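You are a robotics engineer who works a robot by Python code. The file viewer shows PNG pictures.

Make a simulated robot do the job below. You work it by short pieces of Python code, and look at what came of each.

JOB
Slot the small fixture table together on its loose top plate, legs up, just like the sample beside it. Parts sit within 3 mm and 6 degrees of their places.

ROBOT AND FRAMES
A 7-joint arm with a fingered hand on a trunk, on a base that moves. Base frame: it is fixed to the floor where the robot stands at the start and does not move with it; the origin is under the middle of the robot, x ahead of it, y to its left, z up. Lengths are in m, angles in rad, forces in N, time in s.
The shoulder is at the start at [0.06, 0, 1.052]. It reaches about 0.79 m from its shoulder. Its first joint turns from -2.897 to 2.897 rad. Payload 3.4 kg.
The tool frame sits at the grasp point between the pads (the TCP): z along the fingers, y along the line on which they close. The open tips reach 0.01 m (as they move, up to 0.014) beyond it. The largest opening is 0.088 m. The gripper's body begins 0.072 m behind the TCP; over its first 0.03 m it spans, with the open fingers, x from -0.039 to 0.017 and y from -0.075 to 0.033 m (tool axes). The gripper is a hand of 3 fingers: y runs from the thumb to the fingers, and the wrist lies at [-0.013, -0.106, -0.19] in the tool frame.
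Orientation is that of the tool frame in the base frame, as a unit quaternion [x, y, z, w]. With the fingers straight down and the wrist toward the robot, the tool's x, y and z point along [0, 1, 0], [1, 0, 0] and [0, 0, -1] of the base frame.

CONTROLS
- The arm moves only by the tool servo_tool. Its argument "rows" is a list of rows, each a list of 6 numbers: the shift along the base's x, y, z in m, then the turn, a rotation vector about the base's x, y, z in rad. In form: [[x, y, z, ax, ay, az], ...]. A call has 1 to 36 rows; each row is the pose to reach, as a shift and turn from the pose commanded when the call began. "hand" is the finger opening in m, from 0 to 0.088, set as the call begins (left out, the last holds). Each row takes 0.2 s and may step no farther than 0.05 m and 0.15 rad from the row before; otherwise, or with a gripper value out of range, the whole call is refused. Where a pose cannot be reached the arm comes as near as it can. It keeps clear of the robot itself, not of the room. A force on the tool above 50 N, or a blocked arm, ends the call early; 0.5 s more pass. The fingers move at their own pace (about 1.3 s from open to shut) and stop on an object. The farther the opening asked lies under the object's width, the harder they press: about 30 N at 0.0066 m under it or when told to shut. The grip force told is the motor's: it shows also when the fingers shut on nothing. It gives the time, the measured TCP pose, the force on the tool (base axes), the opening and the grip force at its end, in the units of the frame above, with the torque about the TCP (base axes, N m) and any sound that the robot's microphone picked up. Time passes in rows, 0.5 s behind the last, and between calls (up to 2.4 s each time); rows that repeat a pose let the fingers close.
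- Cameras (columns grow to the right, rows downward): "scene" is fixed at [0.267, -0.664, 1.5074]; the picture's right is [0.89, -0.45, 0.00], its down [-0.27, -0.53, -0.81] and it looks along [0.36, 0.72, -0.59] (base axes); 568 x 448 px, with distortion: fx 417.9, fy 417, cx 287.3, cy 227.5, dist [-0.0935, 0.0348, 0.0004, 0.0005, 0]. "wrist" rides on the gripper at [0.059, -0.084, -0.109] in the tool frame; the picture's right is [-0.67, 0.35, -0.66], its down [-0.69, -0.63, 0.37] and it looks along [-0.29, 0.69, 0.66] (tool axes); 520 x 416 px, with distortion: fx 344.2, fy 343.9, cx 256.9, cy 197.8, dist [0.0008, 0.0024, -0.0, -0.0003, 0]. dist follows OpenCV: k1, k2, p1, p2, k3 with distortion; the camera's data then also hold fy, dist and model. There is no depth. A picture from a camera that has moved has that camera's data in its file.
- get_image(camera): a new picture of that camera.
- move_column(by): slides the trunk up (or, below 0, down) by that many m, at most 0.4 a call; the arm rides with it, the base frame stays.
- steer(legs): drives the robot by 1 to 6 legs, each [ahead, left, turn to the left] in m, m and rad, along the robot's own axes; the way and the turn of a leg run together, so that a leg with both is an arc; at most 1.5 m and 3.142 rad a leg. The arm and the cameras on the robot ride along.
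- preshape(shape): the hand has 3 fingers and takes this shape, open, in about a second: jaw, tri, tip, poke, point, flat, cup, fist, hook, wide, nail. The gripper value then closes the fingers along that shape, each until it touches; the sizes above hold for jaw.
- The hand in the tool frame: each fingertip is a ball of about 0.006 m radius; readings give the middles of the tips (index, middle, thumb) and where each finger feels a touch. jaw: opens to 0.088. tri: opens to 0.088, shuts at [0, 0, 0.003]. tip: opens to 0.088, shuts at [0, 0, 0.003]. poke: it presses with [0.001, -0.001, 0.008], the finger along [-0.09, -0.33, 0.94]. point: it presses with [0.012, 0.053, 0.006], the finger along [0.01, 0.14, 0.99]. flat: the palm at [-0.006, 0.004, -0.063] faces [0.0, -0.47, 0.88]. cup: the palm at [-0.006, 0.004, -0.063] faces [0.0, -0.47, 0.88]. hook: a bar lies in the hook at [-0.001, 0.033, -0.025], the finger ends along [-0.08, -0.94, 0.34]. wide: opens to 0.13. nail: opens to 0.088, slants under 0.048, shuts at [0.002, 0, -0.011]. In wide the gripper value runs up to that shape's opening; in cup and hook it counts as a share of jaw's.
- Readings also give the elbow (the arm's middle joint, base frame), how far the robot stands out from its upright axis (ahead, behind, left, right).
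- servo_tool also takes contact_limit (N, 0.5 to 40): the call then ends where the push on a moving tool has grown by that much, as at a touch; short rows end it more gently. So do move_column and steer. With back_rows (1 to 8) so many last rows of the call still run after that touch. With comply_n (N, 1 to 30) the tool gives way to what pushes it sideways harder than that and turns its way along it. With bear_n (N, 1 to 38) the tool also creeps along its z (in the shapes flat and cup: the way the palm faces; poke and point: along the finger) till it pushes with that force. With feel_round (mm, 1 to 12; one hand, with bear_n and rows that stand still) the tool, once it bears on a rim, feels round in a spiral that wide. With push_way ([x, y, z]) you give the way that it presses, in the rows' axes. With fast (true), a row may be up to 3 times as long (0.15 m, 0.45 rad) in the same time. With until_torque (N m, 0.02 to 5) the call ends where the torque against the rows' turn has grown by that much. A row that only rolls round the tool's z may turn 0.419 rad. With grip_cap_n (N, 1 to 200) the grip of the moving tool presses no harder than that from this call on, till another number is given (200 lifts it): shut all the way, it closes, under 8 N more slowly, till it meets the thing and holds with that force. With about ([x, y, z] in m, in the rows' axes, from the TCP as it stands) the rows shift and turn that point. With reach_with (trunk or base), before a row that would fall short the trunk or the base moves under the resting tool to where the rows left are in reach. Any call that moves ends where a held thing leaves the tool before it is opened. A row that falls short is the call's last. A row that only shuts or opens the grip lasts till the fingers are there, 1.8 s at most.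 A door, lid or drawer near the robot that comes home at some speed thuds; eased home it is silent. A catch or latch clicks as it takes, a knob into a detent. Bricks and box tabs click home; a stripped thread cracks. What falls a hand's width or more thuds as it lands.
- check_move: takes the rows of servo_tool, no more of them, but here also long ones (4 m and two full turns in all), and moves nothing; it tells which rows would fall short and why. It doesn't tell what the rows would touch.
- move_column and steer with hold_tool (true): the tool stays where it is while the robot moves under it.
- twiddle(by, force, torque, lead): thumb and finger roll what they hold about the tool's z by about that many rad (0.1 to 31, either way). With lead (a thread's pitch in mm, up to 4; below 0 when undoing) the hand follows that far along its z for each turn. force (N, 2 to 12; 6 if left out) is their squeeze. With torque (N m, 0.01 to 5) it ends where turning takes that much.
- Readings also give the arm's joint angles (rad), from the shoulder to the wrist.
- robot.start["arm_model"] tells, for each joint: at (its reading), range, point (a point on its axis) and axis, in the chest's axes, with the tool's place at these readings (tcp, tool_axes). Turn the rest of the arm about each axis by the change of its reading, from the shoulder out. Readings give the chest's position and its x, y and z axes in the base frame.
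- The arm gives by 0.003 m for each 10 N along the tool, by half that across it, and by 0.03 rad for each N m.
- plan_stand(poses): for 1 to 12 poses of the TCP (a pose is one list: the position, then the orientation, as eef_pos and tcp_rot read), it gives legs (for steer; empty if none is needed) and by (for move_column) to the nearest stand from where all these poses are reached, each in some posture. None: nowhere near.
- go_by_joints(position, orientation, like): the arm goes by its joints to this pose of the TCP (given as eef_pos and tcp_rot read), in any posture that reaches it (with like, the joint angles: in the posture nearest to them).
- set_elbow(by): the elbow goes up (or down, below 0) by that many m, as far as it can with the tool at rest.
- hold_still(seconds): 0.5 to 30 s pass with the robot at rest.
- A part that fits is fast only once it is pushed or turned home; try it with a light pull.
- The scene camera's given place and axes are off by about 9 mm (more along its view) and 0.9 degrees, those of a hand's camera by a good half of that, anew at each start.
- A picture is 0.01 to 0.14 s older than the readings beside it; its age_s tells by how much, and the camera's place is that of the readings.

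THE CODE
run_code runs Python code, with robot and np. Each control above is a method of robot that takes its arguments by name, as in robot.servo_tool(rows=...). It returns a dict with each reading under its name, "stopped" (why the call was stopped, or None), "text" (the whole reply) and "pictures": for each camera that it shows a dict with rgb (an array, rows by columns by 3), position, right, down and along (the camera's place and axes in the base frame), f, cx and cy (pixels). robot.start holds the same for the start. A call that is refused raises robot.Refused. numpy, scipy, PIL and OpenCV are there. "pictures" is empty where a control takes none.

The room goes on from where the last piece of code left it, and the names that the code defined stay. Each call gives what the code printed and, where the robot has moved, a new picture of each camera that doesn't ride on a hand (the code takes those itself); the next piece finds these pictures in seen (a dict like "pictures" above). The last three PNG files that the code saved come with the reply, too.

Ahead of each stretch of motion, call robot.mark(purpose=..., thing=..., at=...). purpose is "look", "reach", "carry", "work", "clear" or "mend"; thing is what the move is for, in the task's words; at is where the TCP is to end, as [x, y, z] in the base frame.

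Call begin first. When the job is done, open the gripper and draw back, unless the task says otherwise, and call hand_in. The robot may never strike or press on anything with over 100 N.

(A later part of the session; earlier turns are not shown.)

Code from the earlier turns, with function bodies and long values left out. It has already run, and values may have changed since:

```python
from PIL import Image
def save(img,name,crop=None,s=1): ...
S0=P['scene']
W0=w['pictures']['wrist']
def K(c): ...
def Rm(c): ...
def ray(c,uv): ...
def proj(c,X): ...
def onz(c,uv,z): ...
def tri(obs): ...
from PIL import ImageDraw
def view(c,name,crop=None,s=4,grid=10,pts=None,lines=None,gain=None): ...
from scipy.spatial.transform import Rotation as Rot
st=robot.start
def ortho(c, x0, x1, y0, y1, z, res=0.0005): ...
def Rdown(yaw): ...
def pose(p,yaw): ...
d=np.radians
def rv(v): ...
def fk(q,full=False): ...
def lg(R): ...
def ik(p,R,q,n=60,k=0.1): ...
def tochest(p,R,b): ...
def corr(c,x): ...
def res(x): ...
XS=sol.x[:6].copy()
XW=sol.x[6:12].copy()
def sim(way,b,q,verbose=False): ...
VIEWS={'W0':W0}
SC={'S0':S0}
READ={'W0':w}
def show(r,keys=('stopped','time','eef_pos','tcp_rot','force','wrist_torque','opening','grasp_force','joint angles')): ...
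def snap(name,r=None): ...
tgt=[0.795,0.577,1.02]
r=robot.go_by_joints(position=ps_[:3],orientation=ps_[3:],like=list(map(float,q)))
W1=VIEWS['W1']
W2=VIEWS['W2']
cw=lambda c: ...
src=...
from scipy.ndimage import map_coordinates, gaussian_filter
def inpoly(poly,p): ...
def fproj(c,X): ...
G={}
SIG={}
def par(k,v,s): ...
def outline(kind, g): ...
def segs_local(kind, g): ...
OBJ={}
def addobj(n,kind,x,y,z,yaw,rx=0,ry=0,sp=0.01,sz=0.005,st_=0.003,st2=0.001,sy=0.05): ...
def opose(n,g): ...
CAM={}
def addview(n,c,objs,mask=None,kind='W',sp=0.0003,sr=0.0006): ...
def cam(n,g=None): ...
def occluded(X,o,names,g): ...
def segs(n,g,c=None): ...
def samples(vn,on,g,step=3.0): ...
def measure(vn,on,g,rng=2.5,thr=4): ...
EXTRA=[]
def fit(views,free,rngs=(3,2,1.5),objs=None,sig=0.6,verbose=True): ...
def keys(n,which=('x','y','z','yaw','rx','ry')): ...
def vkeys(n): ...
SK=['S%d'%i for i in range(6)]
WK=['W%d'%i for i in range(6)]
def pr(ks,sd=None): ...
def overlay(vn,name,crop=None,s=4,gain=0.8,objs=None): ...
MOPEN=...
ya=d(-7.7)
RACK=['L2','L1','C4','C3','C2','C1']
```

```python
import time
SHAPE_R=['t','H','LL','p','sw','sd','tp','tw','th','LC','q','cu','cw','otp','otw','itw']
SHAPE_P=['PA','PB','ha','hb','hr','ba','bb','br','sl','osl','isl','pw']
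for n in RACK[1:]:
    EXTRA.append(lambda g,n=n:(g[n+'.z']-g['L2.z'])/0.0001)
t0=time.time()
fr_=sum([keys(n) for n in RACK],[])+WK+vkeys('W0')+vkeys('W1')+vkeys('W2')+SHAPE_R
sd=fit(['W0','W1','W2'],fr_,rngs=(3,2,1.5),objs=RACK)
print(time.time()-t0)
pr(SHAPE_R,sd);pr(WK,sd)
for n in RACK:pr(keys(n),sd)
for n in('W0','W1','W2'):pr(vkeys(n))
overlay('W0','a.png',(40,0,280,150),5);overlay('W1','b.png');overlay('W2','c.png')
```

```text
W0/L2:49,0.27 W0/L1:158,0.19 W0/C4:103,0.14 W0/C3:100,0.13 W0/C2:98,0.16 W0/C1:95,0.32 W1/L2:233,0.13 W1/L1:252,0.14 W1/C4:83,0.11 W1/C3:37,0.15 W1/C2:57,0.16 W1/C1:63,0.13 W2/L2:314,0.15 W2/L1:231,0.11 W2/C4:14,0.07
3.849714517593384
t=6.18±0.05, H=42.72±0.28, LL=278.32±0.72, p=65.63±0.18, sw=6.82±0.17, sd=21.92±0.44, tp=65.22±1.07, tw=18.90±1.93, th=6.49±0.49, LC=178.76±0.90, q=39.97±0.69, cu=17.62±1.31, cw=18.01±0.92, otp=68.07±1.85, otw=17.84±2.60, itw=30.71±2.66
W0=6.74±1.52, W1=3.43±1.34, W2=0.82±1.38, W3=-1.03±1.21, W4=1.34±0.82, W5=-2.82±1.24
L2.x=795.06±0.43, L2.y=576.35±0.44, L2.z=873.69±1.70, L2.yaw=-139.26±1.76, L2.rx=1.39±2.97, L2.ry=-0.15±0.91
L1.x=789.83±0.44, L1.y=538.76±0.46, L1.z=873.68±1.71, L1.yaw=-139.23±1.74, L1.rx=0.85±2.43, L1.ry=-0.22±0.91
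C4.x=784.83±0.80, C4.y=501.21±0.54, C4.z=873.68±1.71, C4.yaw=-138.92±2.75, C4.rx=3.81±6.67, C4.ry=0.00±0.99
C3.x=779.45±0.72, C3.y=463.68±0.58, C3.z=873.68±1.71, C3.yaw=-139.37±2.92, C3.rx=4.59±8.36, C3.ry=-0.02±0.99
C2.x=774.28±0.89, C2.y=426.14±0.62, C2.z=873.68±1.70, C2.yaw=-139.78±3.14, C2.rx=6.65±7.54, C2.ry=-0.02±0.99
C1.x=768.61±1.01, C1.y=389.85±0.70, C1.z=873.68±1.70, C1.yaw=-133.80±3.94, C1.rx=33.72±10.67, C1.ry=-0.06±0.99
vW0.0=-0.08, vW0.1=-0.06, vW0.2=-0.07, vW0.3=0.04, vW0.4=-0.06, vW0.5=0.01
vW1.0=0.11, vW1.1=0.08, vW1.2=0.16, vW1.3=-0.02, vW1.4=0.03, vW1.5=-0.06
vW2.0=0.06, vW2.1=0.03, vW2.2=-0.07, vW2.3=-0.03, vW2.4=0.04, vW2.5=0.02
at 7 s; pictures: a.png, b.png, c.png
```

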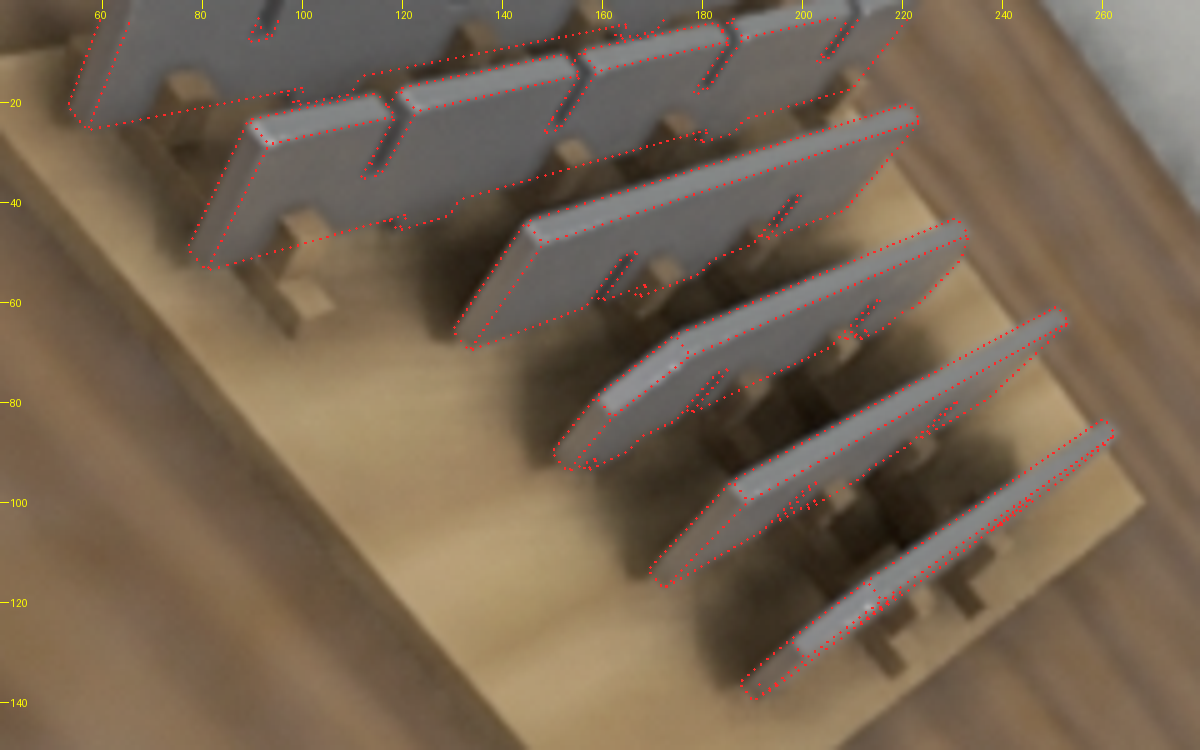

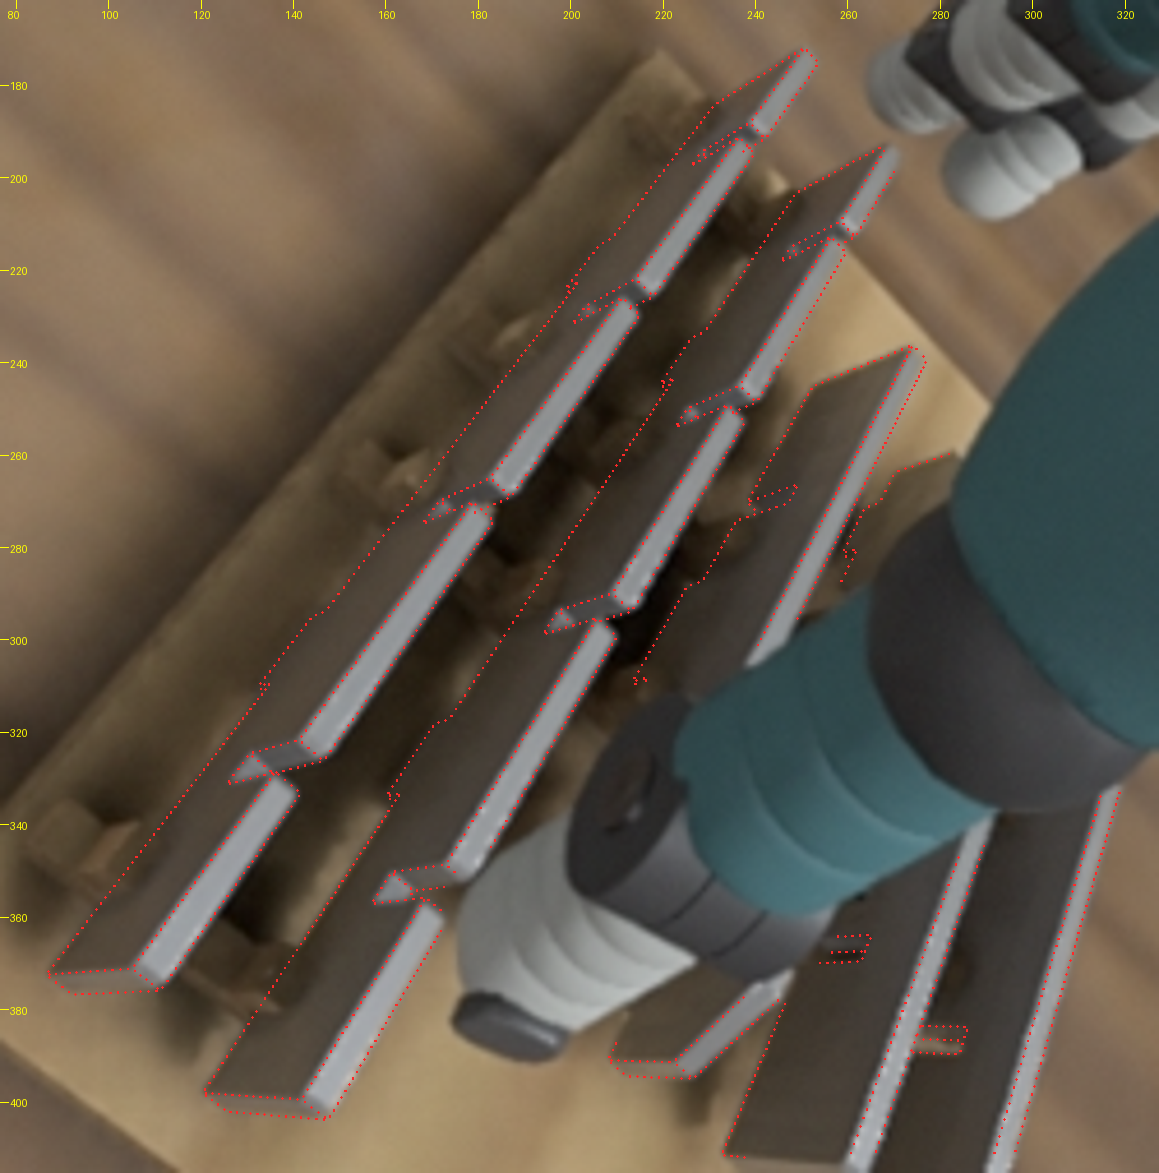

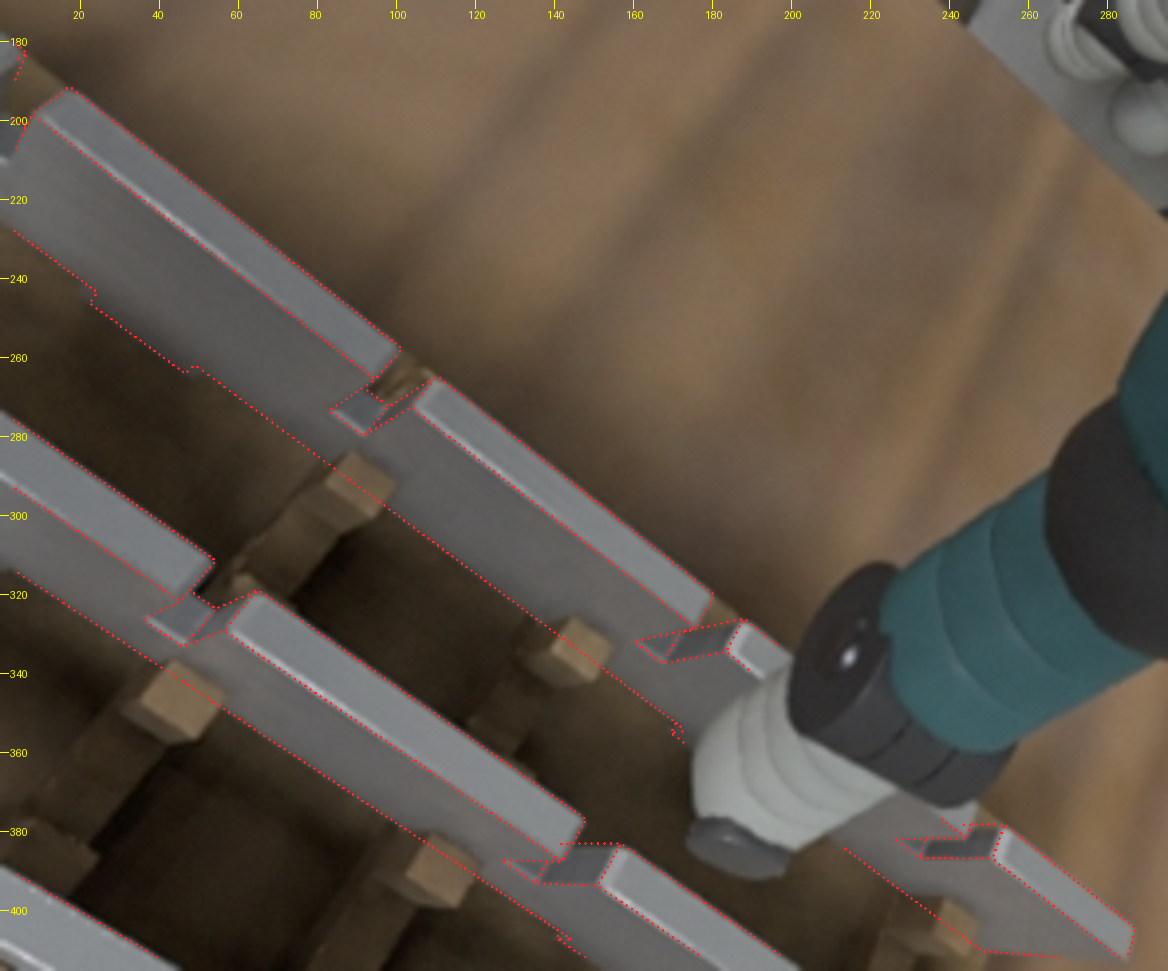

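```python
# the rack is regular: same yaw, upright
for n in RACK:
    SIG[n+'.rx']=(0,0.004);G[n+'.rx']=0
for i,n in enumerate(RACK):
    if i: 
        EXTRA.append(lambda g,n=n:(g[n+'.yaw']-g['L2.yaw'])/0.001)
G['C1.x'],G['C1.y'],G['C1.yaw']=0.769,0.3885,-0.139
sd=fit(['S0'],SK,rngs=(3,2.5,2,1.5),objs=RACK)
pr(SK)
sd=fit(['S0','W0'],SK+keys('PL'),rngs=(3,2,1.5))
fr_=sum([keys(n) for n in RACK+['PL']],[])+WK+SK+vkeys('W0')+vkeys('W1')+vkeys('W2')+SHAPE_R+SHAPE_P
sd=fit(['S0','W0','W1','W2'],fr_,rngs=(2,1.5,1.5,1.2))
pr(SHAPE_R,sd);pr(SHAPE_P,sd);pr(WK,sd);pr(SK,sd)
for n in RACK+['PL']:pr(keys(n),sd)
overlay('W0','a.png',(190,180,390,416),5);overlay('S0','c.png')
```

```text
S0/L2:64,0.50 S0/L1:81,0.38 S0/C4:42,0.39 S0/C3:44,0.29 S0/C2:47,0.34 S0/C1:71,0.46
S0=-5.49, S1=-8.87, S2=-5.08, S3=3.19, S4=-0.30, S5=4.16
S0/L2:63,0.39 S0/L1:83,0.37 S0/C4:42,0.42 S0/C3:44,0.35 S0/C2:47,0.33 S0/C1:74,0.28 S0/PL:366,0.25 W0/L2:48,0.27 W0/L1:159,0.19 W0/C4:102,0.11 W0/C3:99,0.17 W0/C2:97,0.25 W0/C1:84,0.22 W0/PL:254,0.17
S0/L2:61,0.36 S0/L1:80,0.39 S0/C4:41,0.44 S0/C3:44,0.39 S0/C2:47,0.41 S0/C1:71,0.35 S0/PL:365,0.13 W0/L2:45,0.31 W0/L1:157,0.20 W0/C4:102,0.15 W0/C3:93,0.12 W0/C2:89,0.14 W0/C1:78,0.16 W0/PL:261,0.07 W1/L2:233,0.13 W1/L1:245,0.13 W1/C4:85,0.11 W1/C3:37,0.16 W1/C2:58,0.17 W1/C1:62,0.10 W2/L2:310,0.15 W2/L1:226,0.12 W2/C4:14,0.11
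t=6.19±0.05, H=42.78±0.26, LL=278.97±0.67, p=65.82±0.17, sw=6.93±0.18, sd=21.93±0.42, tp=66.37±0.76, tw=20.37±1.78, th=6.53±0.48, LC=179.35±0.76, q=40.15±0.39, cu=17.25±1.16, cw=18.07±0.86, otp=68.22±0.65, otw=17.37±2.41, itw=30.61±2.69
PA=300.71±0.88, PB=200.68±0.70, ha=130.10±0.47, hb=75.09±0.35, hr=5.49±0.22, ba=66.13±0.42, bb=70.16±0.37, br=7.24±0.19, sl=23.24±1.68, osl=18.41±1.24, isl=30.79±1.94, pw=6.60±0.55
W0=7.13±1.40, W1=2.93±1.20, W2=1.20±1.22, W3=-0.93±1.14, W4=1.33±0.77, W5=-3.31±1.15
S0=-4.68±2.36, S1=-11.78±2.55, S2=3.85±2.53, S3=0.57±3.31, S4=-4.20±3.09, S5=10.45±3.66
L2.x=795.25±0.42, L2.y=576.14±0.42, L2.z=873.63±1.58, L2.yaw=-139.26±1.58, L2.rx=0.74±2.35, L2.ry=-0.19±0.89
L1.x=789.98±0.43, L1.y=538.49±0.44, L1.z=873.62±1.58, L1.yaw=-139.31±1.60, L1.rx=0.45±2.04, L1.ry=-0.20±0.90
C4.x=784.83±0.72, C4.y=500.78±0.48, C4.z=873.63±1.58, C4.yaw=-139.16±1.79, C4.rx=0.73±3.43, C4.ry=0.02±0.98
C3.x=779.65±0.67, C3.y=463.20±0.51, C3.z=873.63±1.58, C3.yaw=-139.29±1.79, C3.rx=0.39±3.63, C3.ry=-0.02±0.99
C2.x=774.44±0.77, C2.y=425.56±0.54, C2.z=873.63±1.58, C2.yaw=-139.37±1.80, C2.rx=1.08±3.55, C2.ry=-0.01±0.98
C1.x=769.04±0.77, C1.y=387.91±0.58, C1.z=873.64±1.58, C1.yaw=-139.31±1.82, C1.rx=0.95±3.76, C1.ry=-0.01±0.99
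PL.x=613.61±0.95, PL.y=105.85±0.99, PL.z=858.18±1.68, PL.yaw=-92.52±2.04, PL.rx=0.12±0.49, PL.ry=0.01±0.49
at 7 s; pictures: a.png, c.png
```

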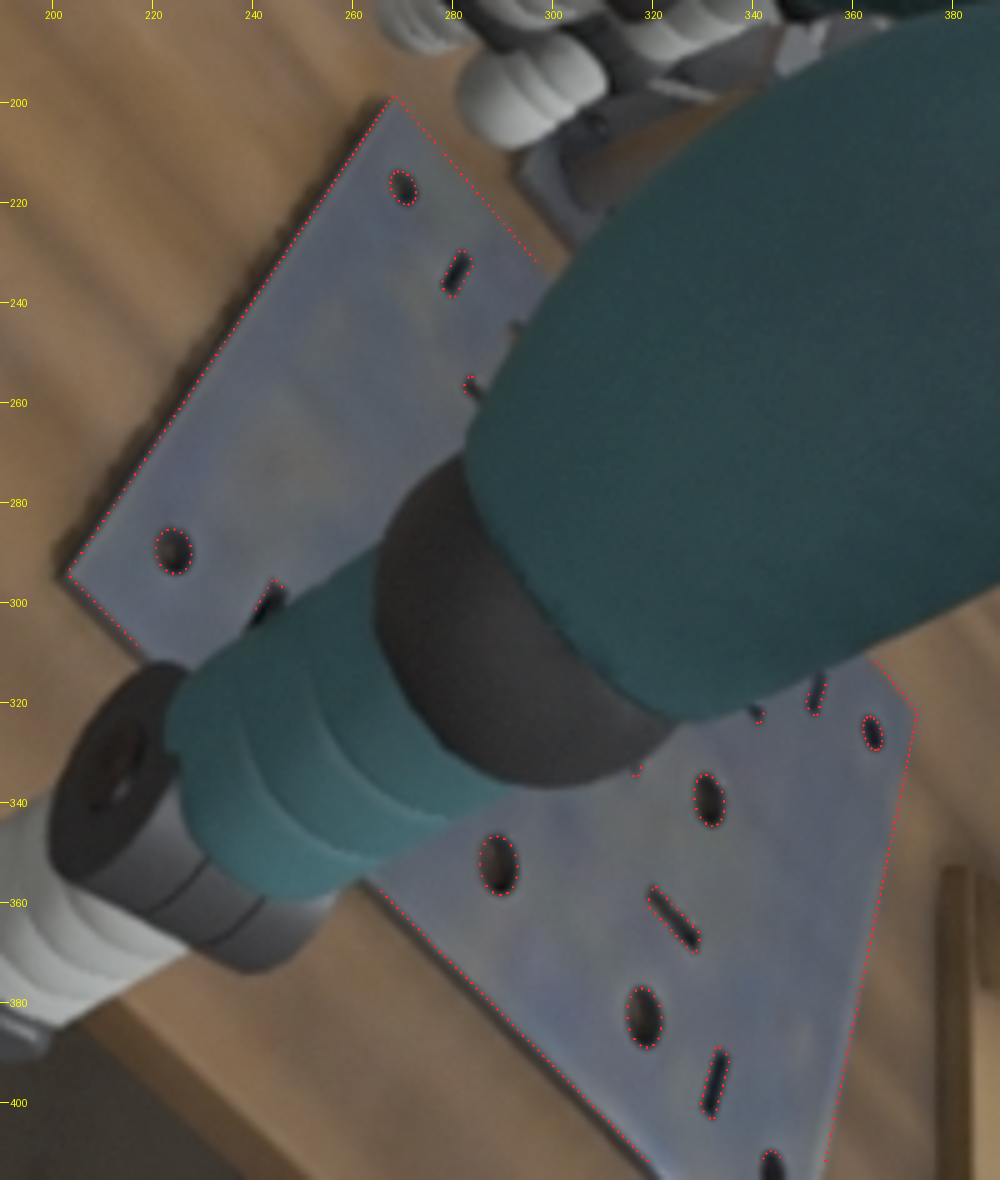

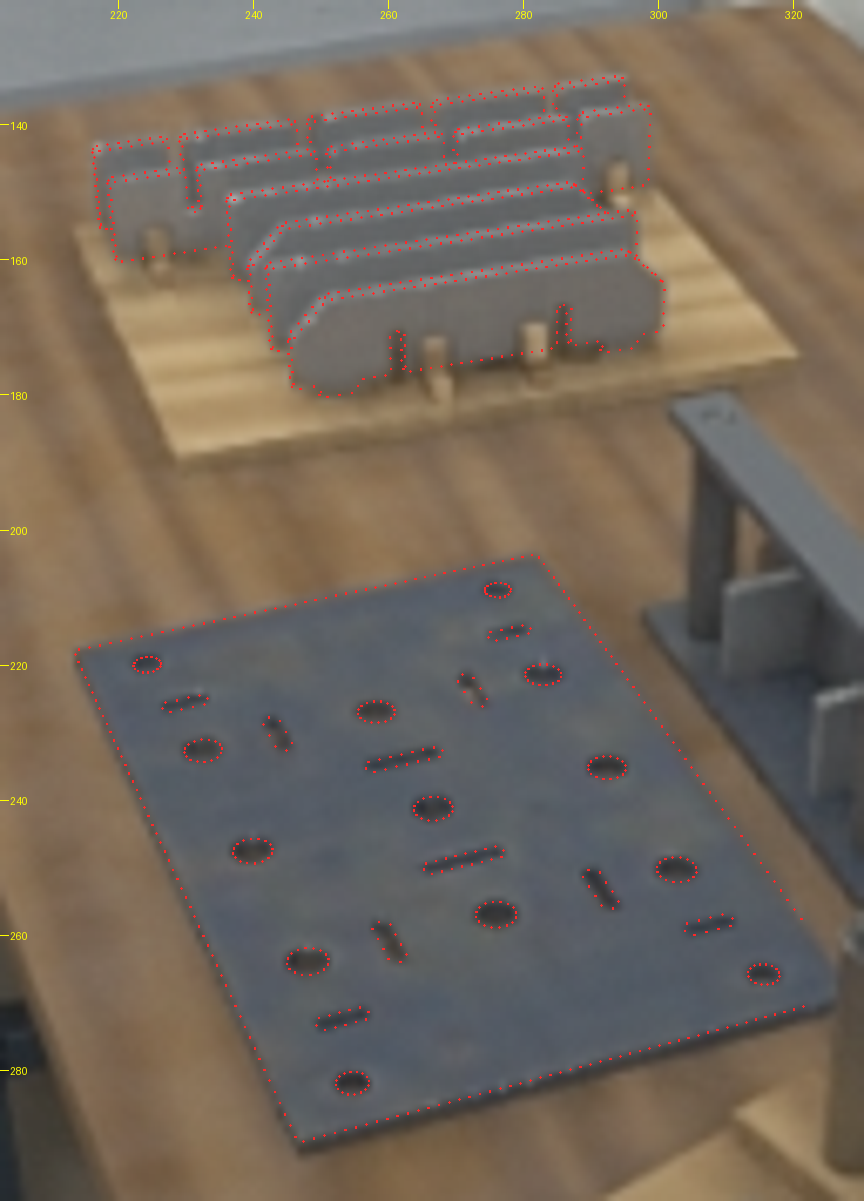

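```python
print('peg top',tri([(cam('W2'),(45.5,347)),(cam('W0'),(154,31))]))
# nominal hand-eye, to read the tool pose at four decimals from the camera's data
_c=VIEWS['W2'];_r=READ['W2']
HE=[]
for n in('W0','W1','W2'):
    rr=READ[n] if n!='W0' else st
    Rt_=Rot.from_quat(rr['tcp_rot']).as_matrix();HE.append((lg(Rm(VIEWS[n])@Rt_),Rt_.T@(VIEWS[n]['position']-np.array(rr['eef_pos']))));print(HE[-1])
CMD=[np.array(tgt,float),Rdown(d(82))]
LAST=[r]
def meas(r=None):
    r=r or LAST[0];return np.array(r['eef_pos']),Rot.from_quat(r['tcp_rot']).as_matrix()
def mkrows(way,vmax=0.04,wmax=0.13,ease=True,smooth=0.0):
    # way: list of (p,R) after the commanded pose; returns rows along it
    pts=[(CMD[0],CMD[1])]+[(np.array(p,float),R) for p,R in way]
    Ps=[];Rs=[]
    for (p0,R0),(p1,R1) in zip(pts[:-1],pts[1:]):
        a=lg(R1@R0.T);n=max(2,int(max(np.linalg.norm(p1-p0)/0.001,np.linalg.norm(a)/0.004)))
        for t in np.arange(n)/n:Ps.append(p0+(p1-p0)*t);Rs.append(lg(rv(a*t)@R0@CMD[1].T))
    Ps.append(pts[-1][0]);Rs.append(lg(pts[-1][1]@CMD[1].T))
    Z=np.c_[np.array(Ps)-CMD[0],np.array(Rs)]
    if smooth:
        k=int(smooth/0.001);k=min(k,(len(Z)-1)//2)
        if k>1:
            E=np.r_[2*Z[0]-Z[k:0:-1],Z,2*Z[-1]-Z[-2:-k-2:-1]];ker=np.hanning(2*k+1);ker/=ker.sum()
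            Z=np.stack([np.convolve(E[:,i],ker,'valid') for i in range(6)],1)
    dz=np.diff(Z,axis=0);s=np.r_[0,np.cumsum(np.maximum(np.linalg.norm(dz[:,:3],axis=1)/vmax,np.linalg.norm(dz[:,3:],axis=1)/wmax)+1e-9)]
    T=s[-1]
    if ease and T>1.5:
        n=int(np.ceil(T))+2;v=np.ones(n);v[0]=v[-1]=0.35;v[1]=v[-2]=0.7
    else: n=max(1,int(np.ceil(T)));v=np.ones(n)
    sv=np.cumsum(v)/v.sum()*T
    return [[float(np.interp(x,s,Z[:,i])) for i in range(6)] for x in sv]
def servo(rows,quiet=False,**kw):
    r=robot.servo_tool(rows=rows,**kw);LAST[0]=r
    if r['stopped'] is None:
        CMD[0]=CMD[0]+np.array(rows[-1][:3]);CMD[1]=rv(rows[-1][3:])@CMD[1]
    else:
        CMD[0],CMD[1]=meas(r)
    if not quiet:
        p,R=meas(r);print('stop:',r['stopped'],'| t',r['time'],'pos',r['eef_pos'],'err mm',np.round((p-CMD[0])*1000,1),'mrad',np.round(lg(R@CMD[1].T)*1000,1),'F',r['force'],'T',r['wrist_torque'],'open',r['opening'],'grip',r['grasp_force'])
        ex=[k for k in r if k not in st and k!='pictures']
        if ex:print({k:r[k] for k in ex})
    return r
def go(way,vmax=0.04,wmax=0.13,smooth=0.0,hold=0,ease=True,**kw):
    rows=mkrows(way,vmax,wmax,ease,smooth);rows+=[rows[-1]]*hold
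    return servo(rows,**kw)
RY=G['L2.yaw']+np.pi/2
robot.mark(purpose='reach',thing='long rib',at=[0.7952,0.5761,0.902])
r=go([([0.7952,0.5761,0.942],Rdown(RY))],vmax=0.018,hand=0.026)
print(r['text'])
c=snap('W3',r);view(c,'a.png',None,2.5,grid=20,gain=0.8)
```

```text
peg top (array([0.76549268, 0.53436304, 0.88721742]), [array([-0. ,  0.1]), array([-0., -0.])])
(array([ 0.72654139, -0.81575645, -2.28544358]), array([ 0.0581395 , -0.08442662, -0.1094395 ]))
(array([ 0.72649654, -0.81792443, -2.28127961]), array([ 0.05838703, -0.08518449, -0.11100472]))
(array([ 0.72739373, -0.81409164, -2.2842177 ]), array([ 0.05689273, -0.08177231, -0.11033094]))
stop: None | t 8.6 pos [0.7949, 0.5752, 0.9421] err mm [-0.3 -0.9  0.1] mrad [2.1 1.9 1.2] F [-0.2, -1.0, -0.3] T [-0.01, -0.02, 0.03] open 0.0252 grip 0.1
{"joints allow a turn about the tool's z of": [2.443, -0.349]}
time: 8.6
eef_pos: [0.7949, 0.5752, 0.9421]
tcp_rot: [0.069, 0.998, 0.001, -0.001]
force: [-0.2, -1.0, -0.3]
wrist_torque: [-0.01, -0.02, 0.03]
opening: 0.0252
grasp_force: 0.1
shape: jaw
fingertips: [[0.0049, 0.0171, 0.0024], [-0.0091, 0.0178, 0.0028], [0.0001, -0.0176, 0.002]]
joint angles: [-0.276, 0.89, 0.265, 1.0, 0.436, 1.004, -1.293]
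elbow: [0.5077, 0.3487, 1.1892]
joints allow a turn about the tool's z of: [2.443, -0.349]
trunk travel left (down, up): [-0.525, 0.065]
robot x, y, heading: [0.2359, 0.3025, -0.087]
stands out: [0.589, 0.247, 0.37, 0.257]
chest position: [0.2331, 0.3056, 1.0514]
chest axes: [[0.9961, -0.088, -0.0001], [0.088, 0.9961, -0.001], [0.0002, 0.0009, 1.0]]
at 9 s; pictures: scene, a.png
```

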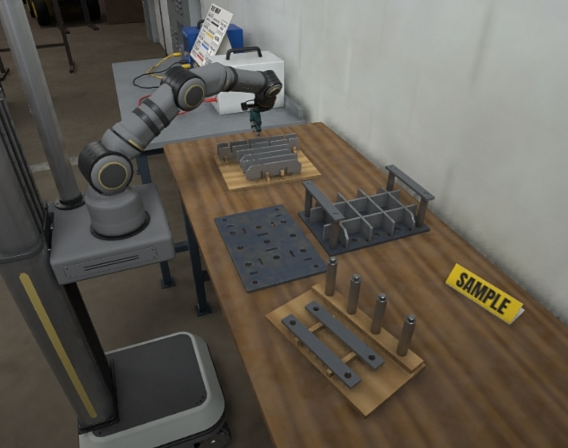

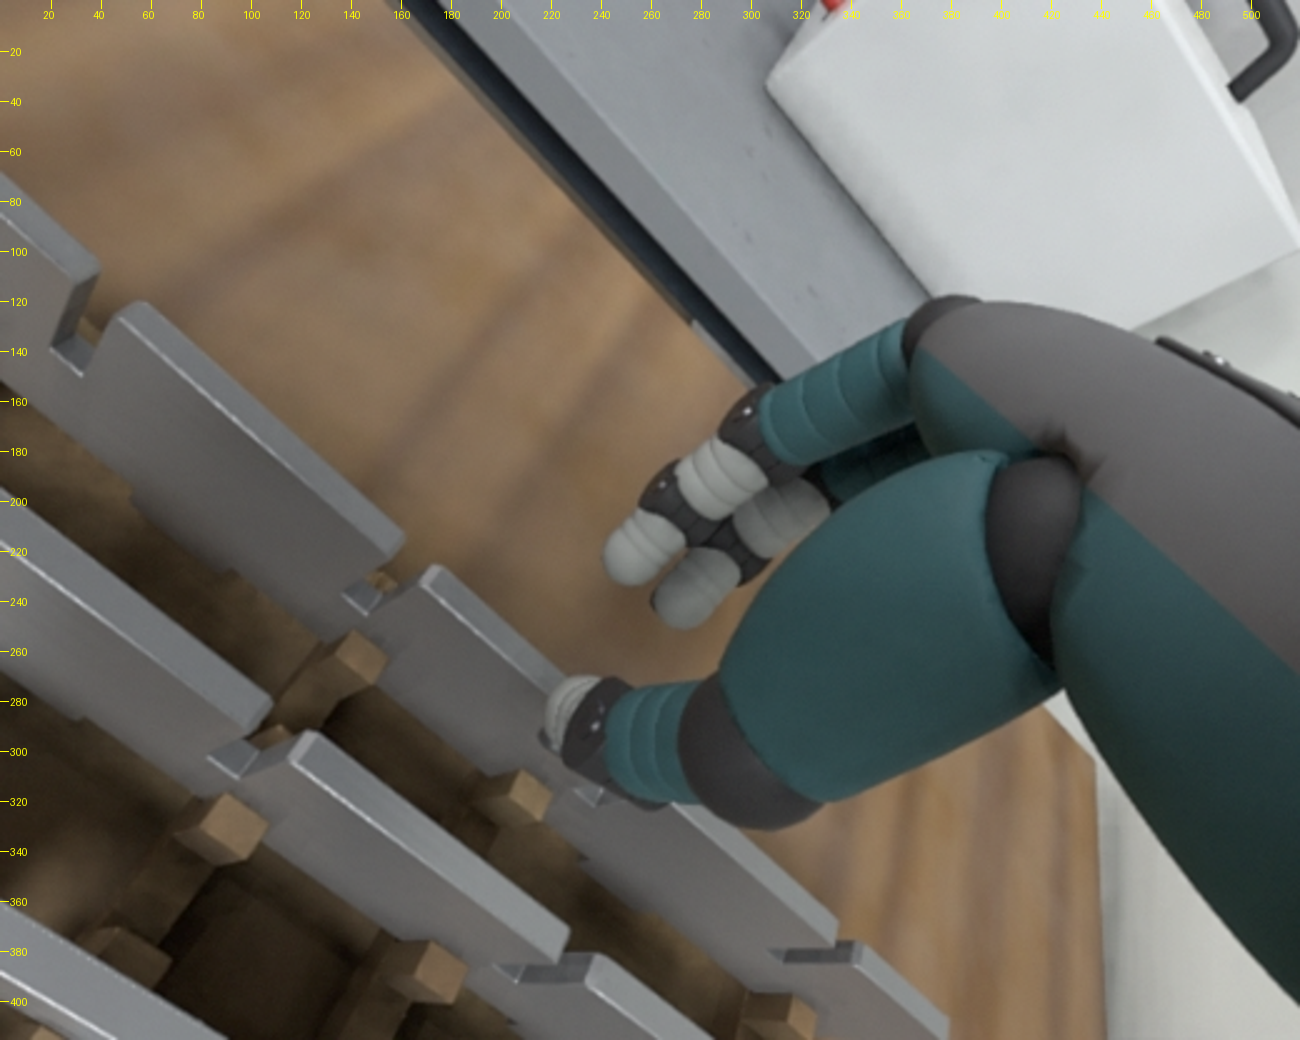

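```python
SC['S3']=seen['scene']
g=robot.get_image(camera='wrist');print({k:v for k,v in g.items() if k!='pictures'});print({k:v for k,v in g['pictures']['wrist'].items() if k!='rgb'});print({k:v for k,v in VIEWS['W3'].items() if k!='rgb'})
MNAR=[[(211,296),(216,273),(230,266),(280,268),(287,250),(268,255),(256,242),(238,228),(238,212),(262,182),(296,150),(362,122),(380,113),(520,140),(520,405),(424,281),(330,325),(305,336),(280,326),(255,327),(222,308)]]
addview('W3',VIEWS['W3'],RACK,MNAR)
WV=['W0','W1','W2','W3']
sd=fit(['W3'],vkeys('W3'),rngs=(4,3));
for k in vkeys('W3'):G[k]=0
fr_=sum([keys(n) for n in RACK+['PL']],[])+WK+SK+sum([vkeys(v) for v in WV],[])+SHAPE_R+SHAPE_P
sd=fit(['S0']+WV,fr_,rngs=(3,2,1.5,1.2))
pr(SHAPE_R,sd);pr(SHAPE_P,sd);pr(WK,sd);pr(SK,sd)
for n in RACK+['PL']:pr(keys(n),sd)
for n in WV:pr(vkeys(n))
p,R=meas();print(R.T@(VIEWS['W3']['position']-p),lg(Rm(VIEWS['W3'])@R))
c=cam('W3');tips=np.array(r['fingertips'])@R.T+p
view(VIEWS['W3'],'a.png',(190,130,400,350),5,pts=fproj(c,tips),gain=0.8)
overlay('W3','b.png')
def onx(c,uv,x0,p,R):
    dd=ray(c,uv)@R;o=(c['position']-p)@R;return o+dd*((x0-o[0])/dd[:,0])[:,None]
print(np.round(onx(c,[(247,297),(300,298)],0,p,R),4),np.round(onx(c,[(238,290)],0.007,p,R),4))
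print(np.round(onx(c,[(271,199),(305,171)],0.006,p,R),4))
```

```text
{'stopped': None, 'text': 'taken', 'taken': ''}
{'position': array([0.7261, 0.5008, 1.0515]), 'right': array([0.7125, 0.2525, 0.6547]), 'down': array([ 0.5909, -0.7191, -0.3658]), 'along': array([ 0.3785,  0.6474, -0.6615]), 'f': 344.2, 'cx': 256.9, 'cy': 197.8, 'fy': 343.9, 'dist': array([ 0.0008,  0.0024, -0.    , -0.0003,  0.    ]), 'model': 'radial', 'age_s': 0.027}
{'position': array([0.7261, 0.5008, 1.0515]), 'right': array([0.7125, 0.2525, 0.6547]), 'down': array([ 0.5909, -0.7191, -0.3658]), 'along': array([ 0.3785,  0.6474, -0.6615]), 'f': 344.2, 'cx': 256.9, 'cy': 197.8, 'fy': 343.9, 'dist': array([ 0.0008,  0.0024, -0.    , -0.0003,  0.    ]), 'model': 'radial', 'age_s': 0.027}
W3/L2:456,0.17 W3/L1:348,0.14 W3/C4:49,0.51
S0/L2:61,0.34 S0/L1:77,0.37 S0/C4:42,0.43 S0/C3:45,0.41 S0/C2:46,0.42 S0/C1:66,0.38 S0/PL:365,0.13 W0/L2:44,0.28 W0/L1:163,0.19 W0/C4:98,0.12 W0/C3:90,0.14 W0/C2:93,0.15 W0/C1:77,0.16 W0/PL:260,0.07 W1/L2:230,0.14 W1/L1:243,0.13 W1/C4:84,0.10 W1/C3:37,0.14 W1/C2:59,0.16 W1/C1:62,0.10 W2/L2:307,0.15 W2/L1:225,0.12 W2/C4:15,0.14 W3/L2:425,0.14 W3/L1:341,0.10 W3/C4:20,0.14
t=6.15±0.04, H=43.11±0.22, LL=279.19±0.63, p=65.89±0.15, sw=6.79±0.10, sd=20.59±0.22, tp=66.72±0.68, tw=19.63±1.50, th=6.78±0.33, LC=179.45±0.75, q=40.20±0.41, cu=17.30±1.16, cw=17.96±0.85, otp=68.21±0.65, otw=17.50±2.41, itw=30.62±2.69
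PA=300.96±0.87, PB=200.67±0.70, ha=130.21±0.46, hb=75.07±0.35, hr=5.48±0.22, ba=66.21±0.42, bb=70.17±0.37, br=7.25±0.19, sl=23.02±1.68, osl=18.42±1.23, isl=30.79±1.94, pw=6.60±0.55
W0=8.40±1.31, W1=3.97±1.09, W2=0.92±1.17, W3=-0.04±1.10, W4=1.02±0.73, W5=-3.53±1.13
S0=-5.14±2.35, S1=-11.72±2.54, S2=3.46±2.52, S3=0.79±3.29, S4=-3.24±3.07, S5=9.62±3.63
L2.x=795.30±0.37, L2.y=575.73±0.38, L2.z=873.30±1.58, L2.yaw=-139.69±1.55, L2.rx=-0.21±2.11, L2.ry=-0.15±0.81
L1.x=790.02±0.39, L1.y=537.99±0.39, L1.z=873.27±1.58, L1.yaw=-139.69±1.55, L1.rx=-0.99±1.66, L1.ry=-0.07±0.86
C4.x=784.96±0.70, C4.y=500.28±0.44, C4.z=873.29±1.58, C4.yaw=-139.67±1.75, C4.rx=0.40±2.55, C4.ry=0.05±0.98
C3.x=779.64±0.64, C3.y=462.67±0.48, C3.z=873.30±1.58, C3.yaw=-139.74±1.77, C3.rx=0.40±3.63, C3.ry=-0.00±0.99
C2.x=774.38±0.75, C2.y=424.99±0.50, C2.z=873.31±1.58, C2.yaw=-139.77±1.78, C2.rx=0.87±3.53, C2.ry=0.05±0.98
C1.x=768.98±0.77, C1.y=387.32±0.55, C1.z=873.31±1.58, C1.yaw=-139.73±1.80, C1.rx=0.84±3.76, C1.ry=0.02±0.99
PL.x=613.40±0.92, PL.y=105.11±0.95, PL.z=858.16±1.68, PL.yaw=-92.85±2.03, PL.rx=0.13±0.48, PL.ry=0.03±0.49
vW0.0=0.14, vW0.1=-0.24, vW0.2=0.17, vW0.3=0.09, vW0.4=0.11, vW0.5=-0.03
vW1.0=-0.12, vW1.1=0.20, vW1.2=-0.06, vW1.3=-0.13, vW1.4=-0.08, vW1.5=0.05
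vW2.0=0.28, vW2.1=0.56, vW2.2=0.04, vW2.3=-0.47, vW2.4=0.26, vW2.5=-0.19
vW3.0=-0.18, vW3.1=-0.46, vW3.2=-0.13, vW3.3=0.52, vW3.4=-0.28, vW3.5=0.13
[ 0.05813987 -0.08295713 -0.10943048] [ 0.72663175 -0.81341899 -2.28428612]
[[ 0.     -0.0244 -0.0135]
 [ 0.     -0.0303 -0.0416]] [[ 0.007  -0.0274 -0.0179]]
[[ 0.006   0.0283 -0.0069]
 [ 0.006   0.0384 -0.0251]]
at 9 s; pictures: a.png, b.png
```

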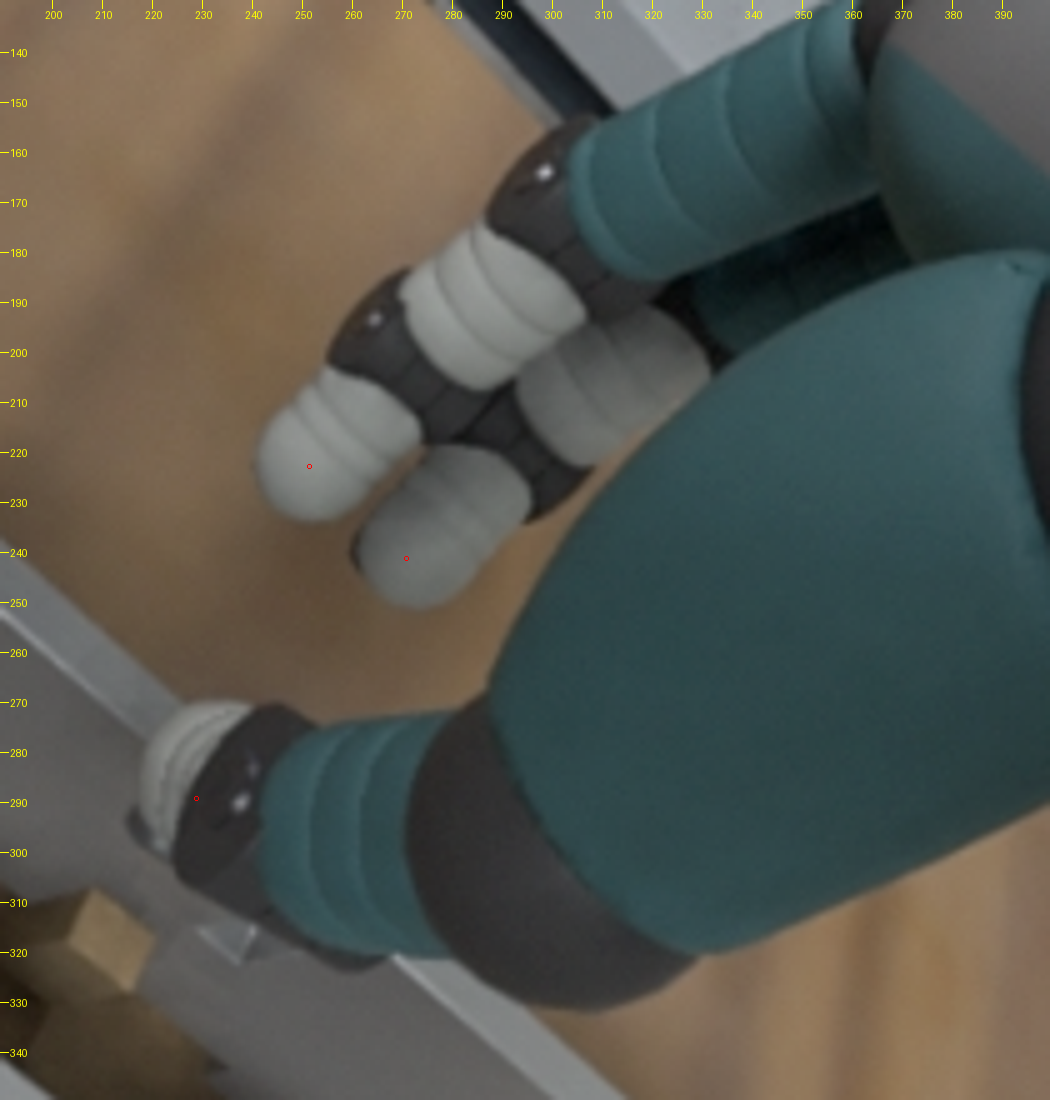

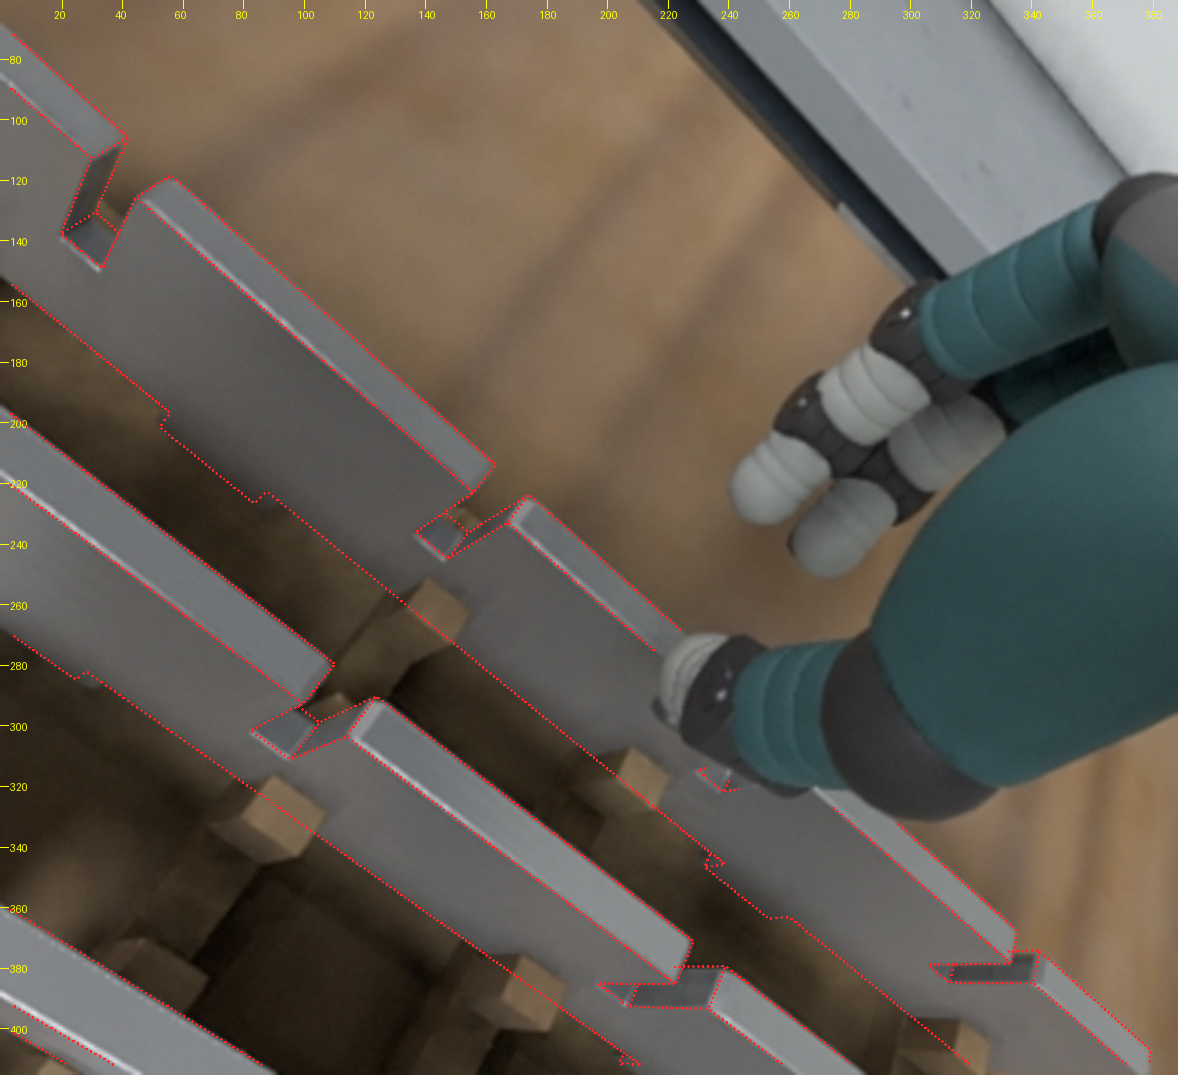

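```python
RY=G['L2.yaw']+np.pi/2
gp=np.array([G['L2.x']-0.0008,G['L2.y']+0.0003,0.9035])
r=go([(gp,Rdown(RY))],vmax=0.012,hand=0.018)
r=servo([[0]*6]*3,hand=0.0)
print(r['text'])
c=snap('W4',r);view(c,'a.png',None,2.5,grid=20,gain=0.8)
```

```text
stop: None | t 10.4 pos [0.7939, 0.5766, 0.9039] err mm [-0.6  0.6  0.4] mrad [2.1 1.9 1.6] F [-0.5, 0.1, 0.5] T [0.0, 0.0, -0.04] open 0.0177 grip 0.1
{"joints allow a turn about the tool's z of": [2.443, -0.349]}
stop: None | t 12.0 pos [0.7929, 0.5768, 0.903] err mm [-1.6  0.8 -0.5] mrad [2.1 1.9 1.6] F [-0.9, 1.8, -0.5] T [0.08, 0.01, 0.04] open 0.0003 grip 30.3
{'mean force': [-0.16, 0.61, 0.2], 'touch': [[0.005, 0.001, 0.0038], [-0.0107, 0.0014, 0.0026], [-0.0003, -0.0054, 0.0025]], "joints allow a turn about the tool's z of": [2.443, -0.349]}
time: 12.0
eef_pos: [0.7929, 0.5768, 0.903]
tcp_rot: [0.069, 0.998, 0.001, -0.001]
force: [-0.9, 1.8, -0.5]
mean force: [-0.16, 0.61, 0.2]
wrist_torque: [0.08, 0.01, 0.04]
opening: 0.0003
grasp_force: 30.3
shape: jaw
fingertips: [[0.0051, 0.0038, 0.0045], [-0.0111, 0.0037, 0.003], [-0.0014, -0.0074, 0.0019]]
touch: [[0.005, 0.001, 0.0038], [-0.0107, 0.0014, 0.0026], [-0.0003, -0.0054, 0.0025]]
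joint angles: [-0.265, 0.937, 0.279, 1.049, 0.445, 0.923, -1.346]
elbow: [0.5151, 0.3458, 1.1796]
joints allow a turn about the tool's z of: [2.443, -0.349]
trunk travel left (down, up): [-0.525, 0.065]
robot x, y, heading: [0.2359, 0.3025, -0.087]
stands out: [0.588, 0.247, 0.36, 0.257]
chest position: [0.2328, 0.3058, 1.0514]
chest axes: [[0.9961, -0.0879, 0.0002], [0.0879, 0.9961, -0.0011], [-0.0001, 0.0011, 1.0]]
at 12 s; pictures: scene, a.png
```

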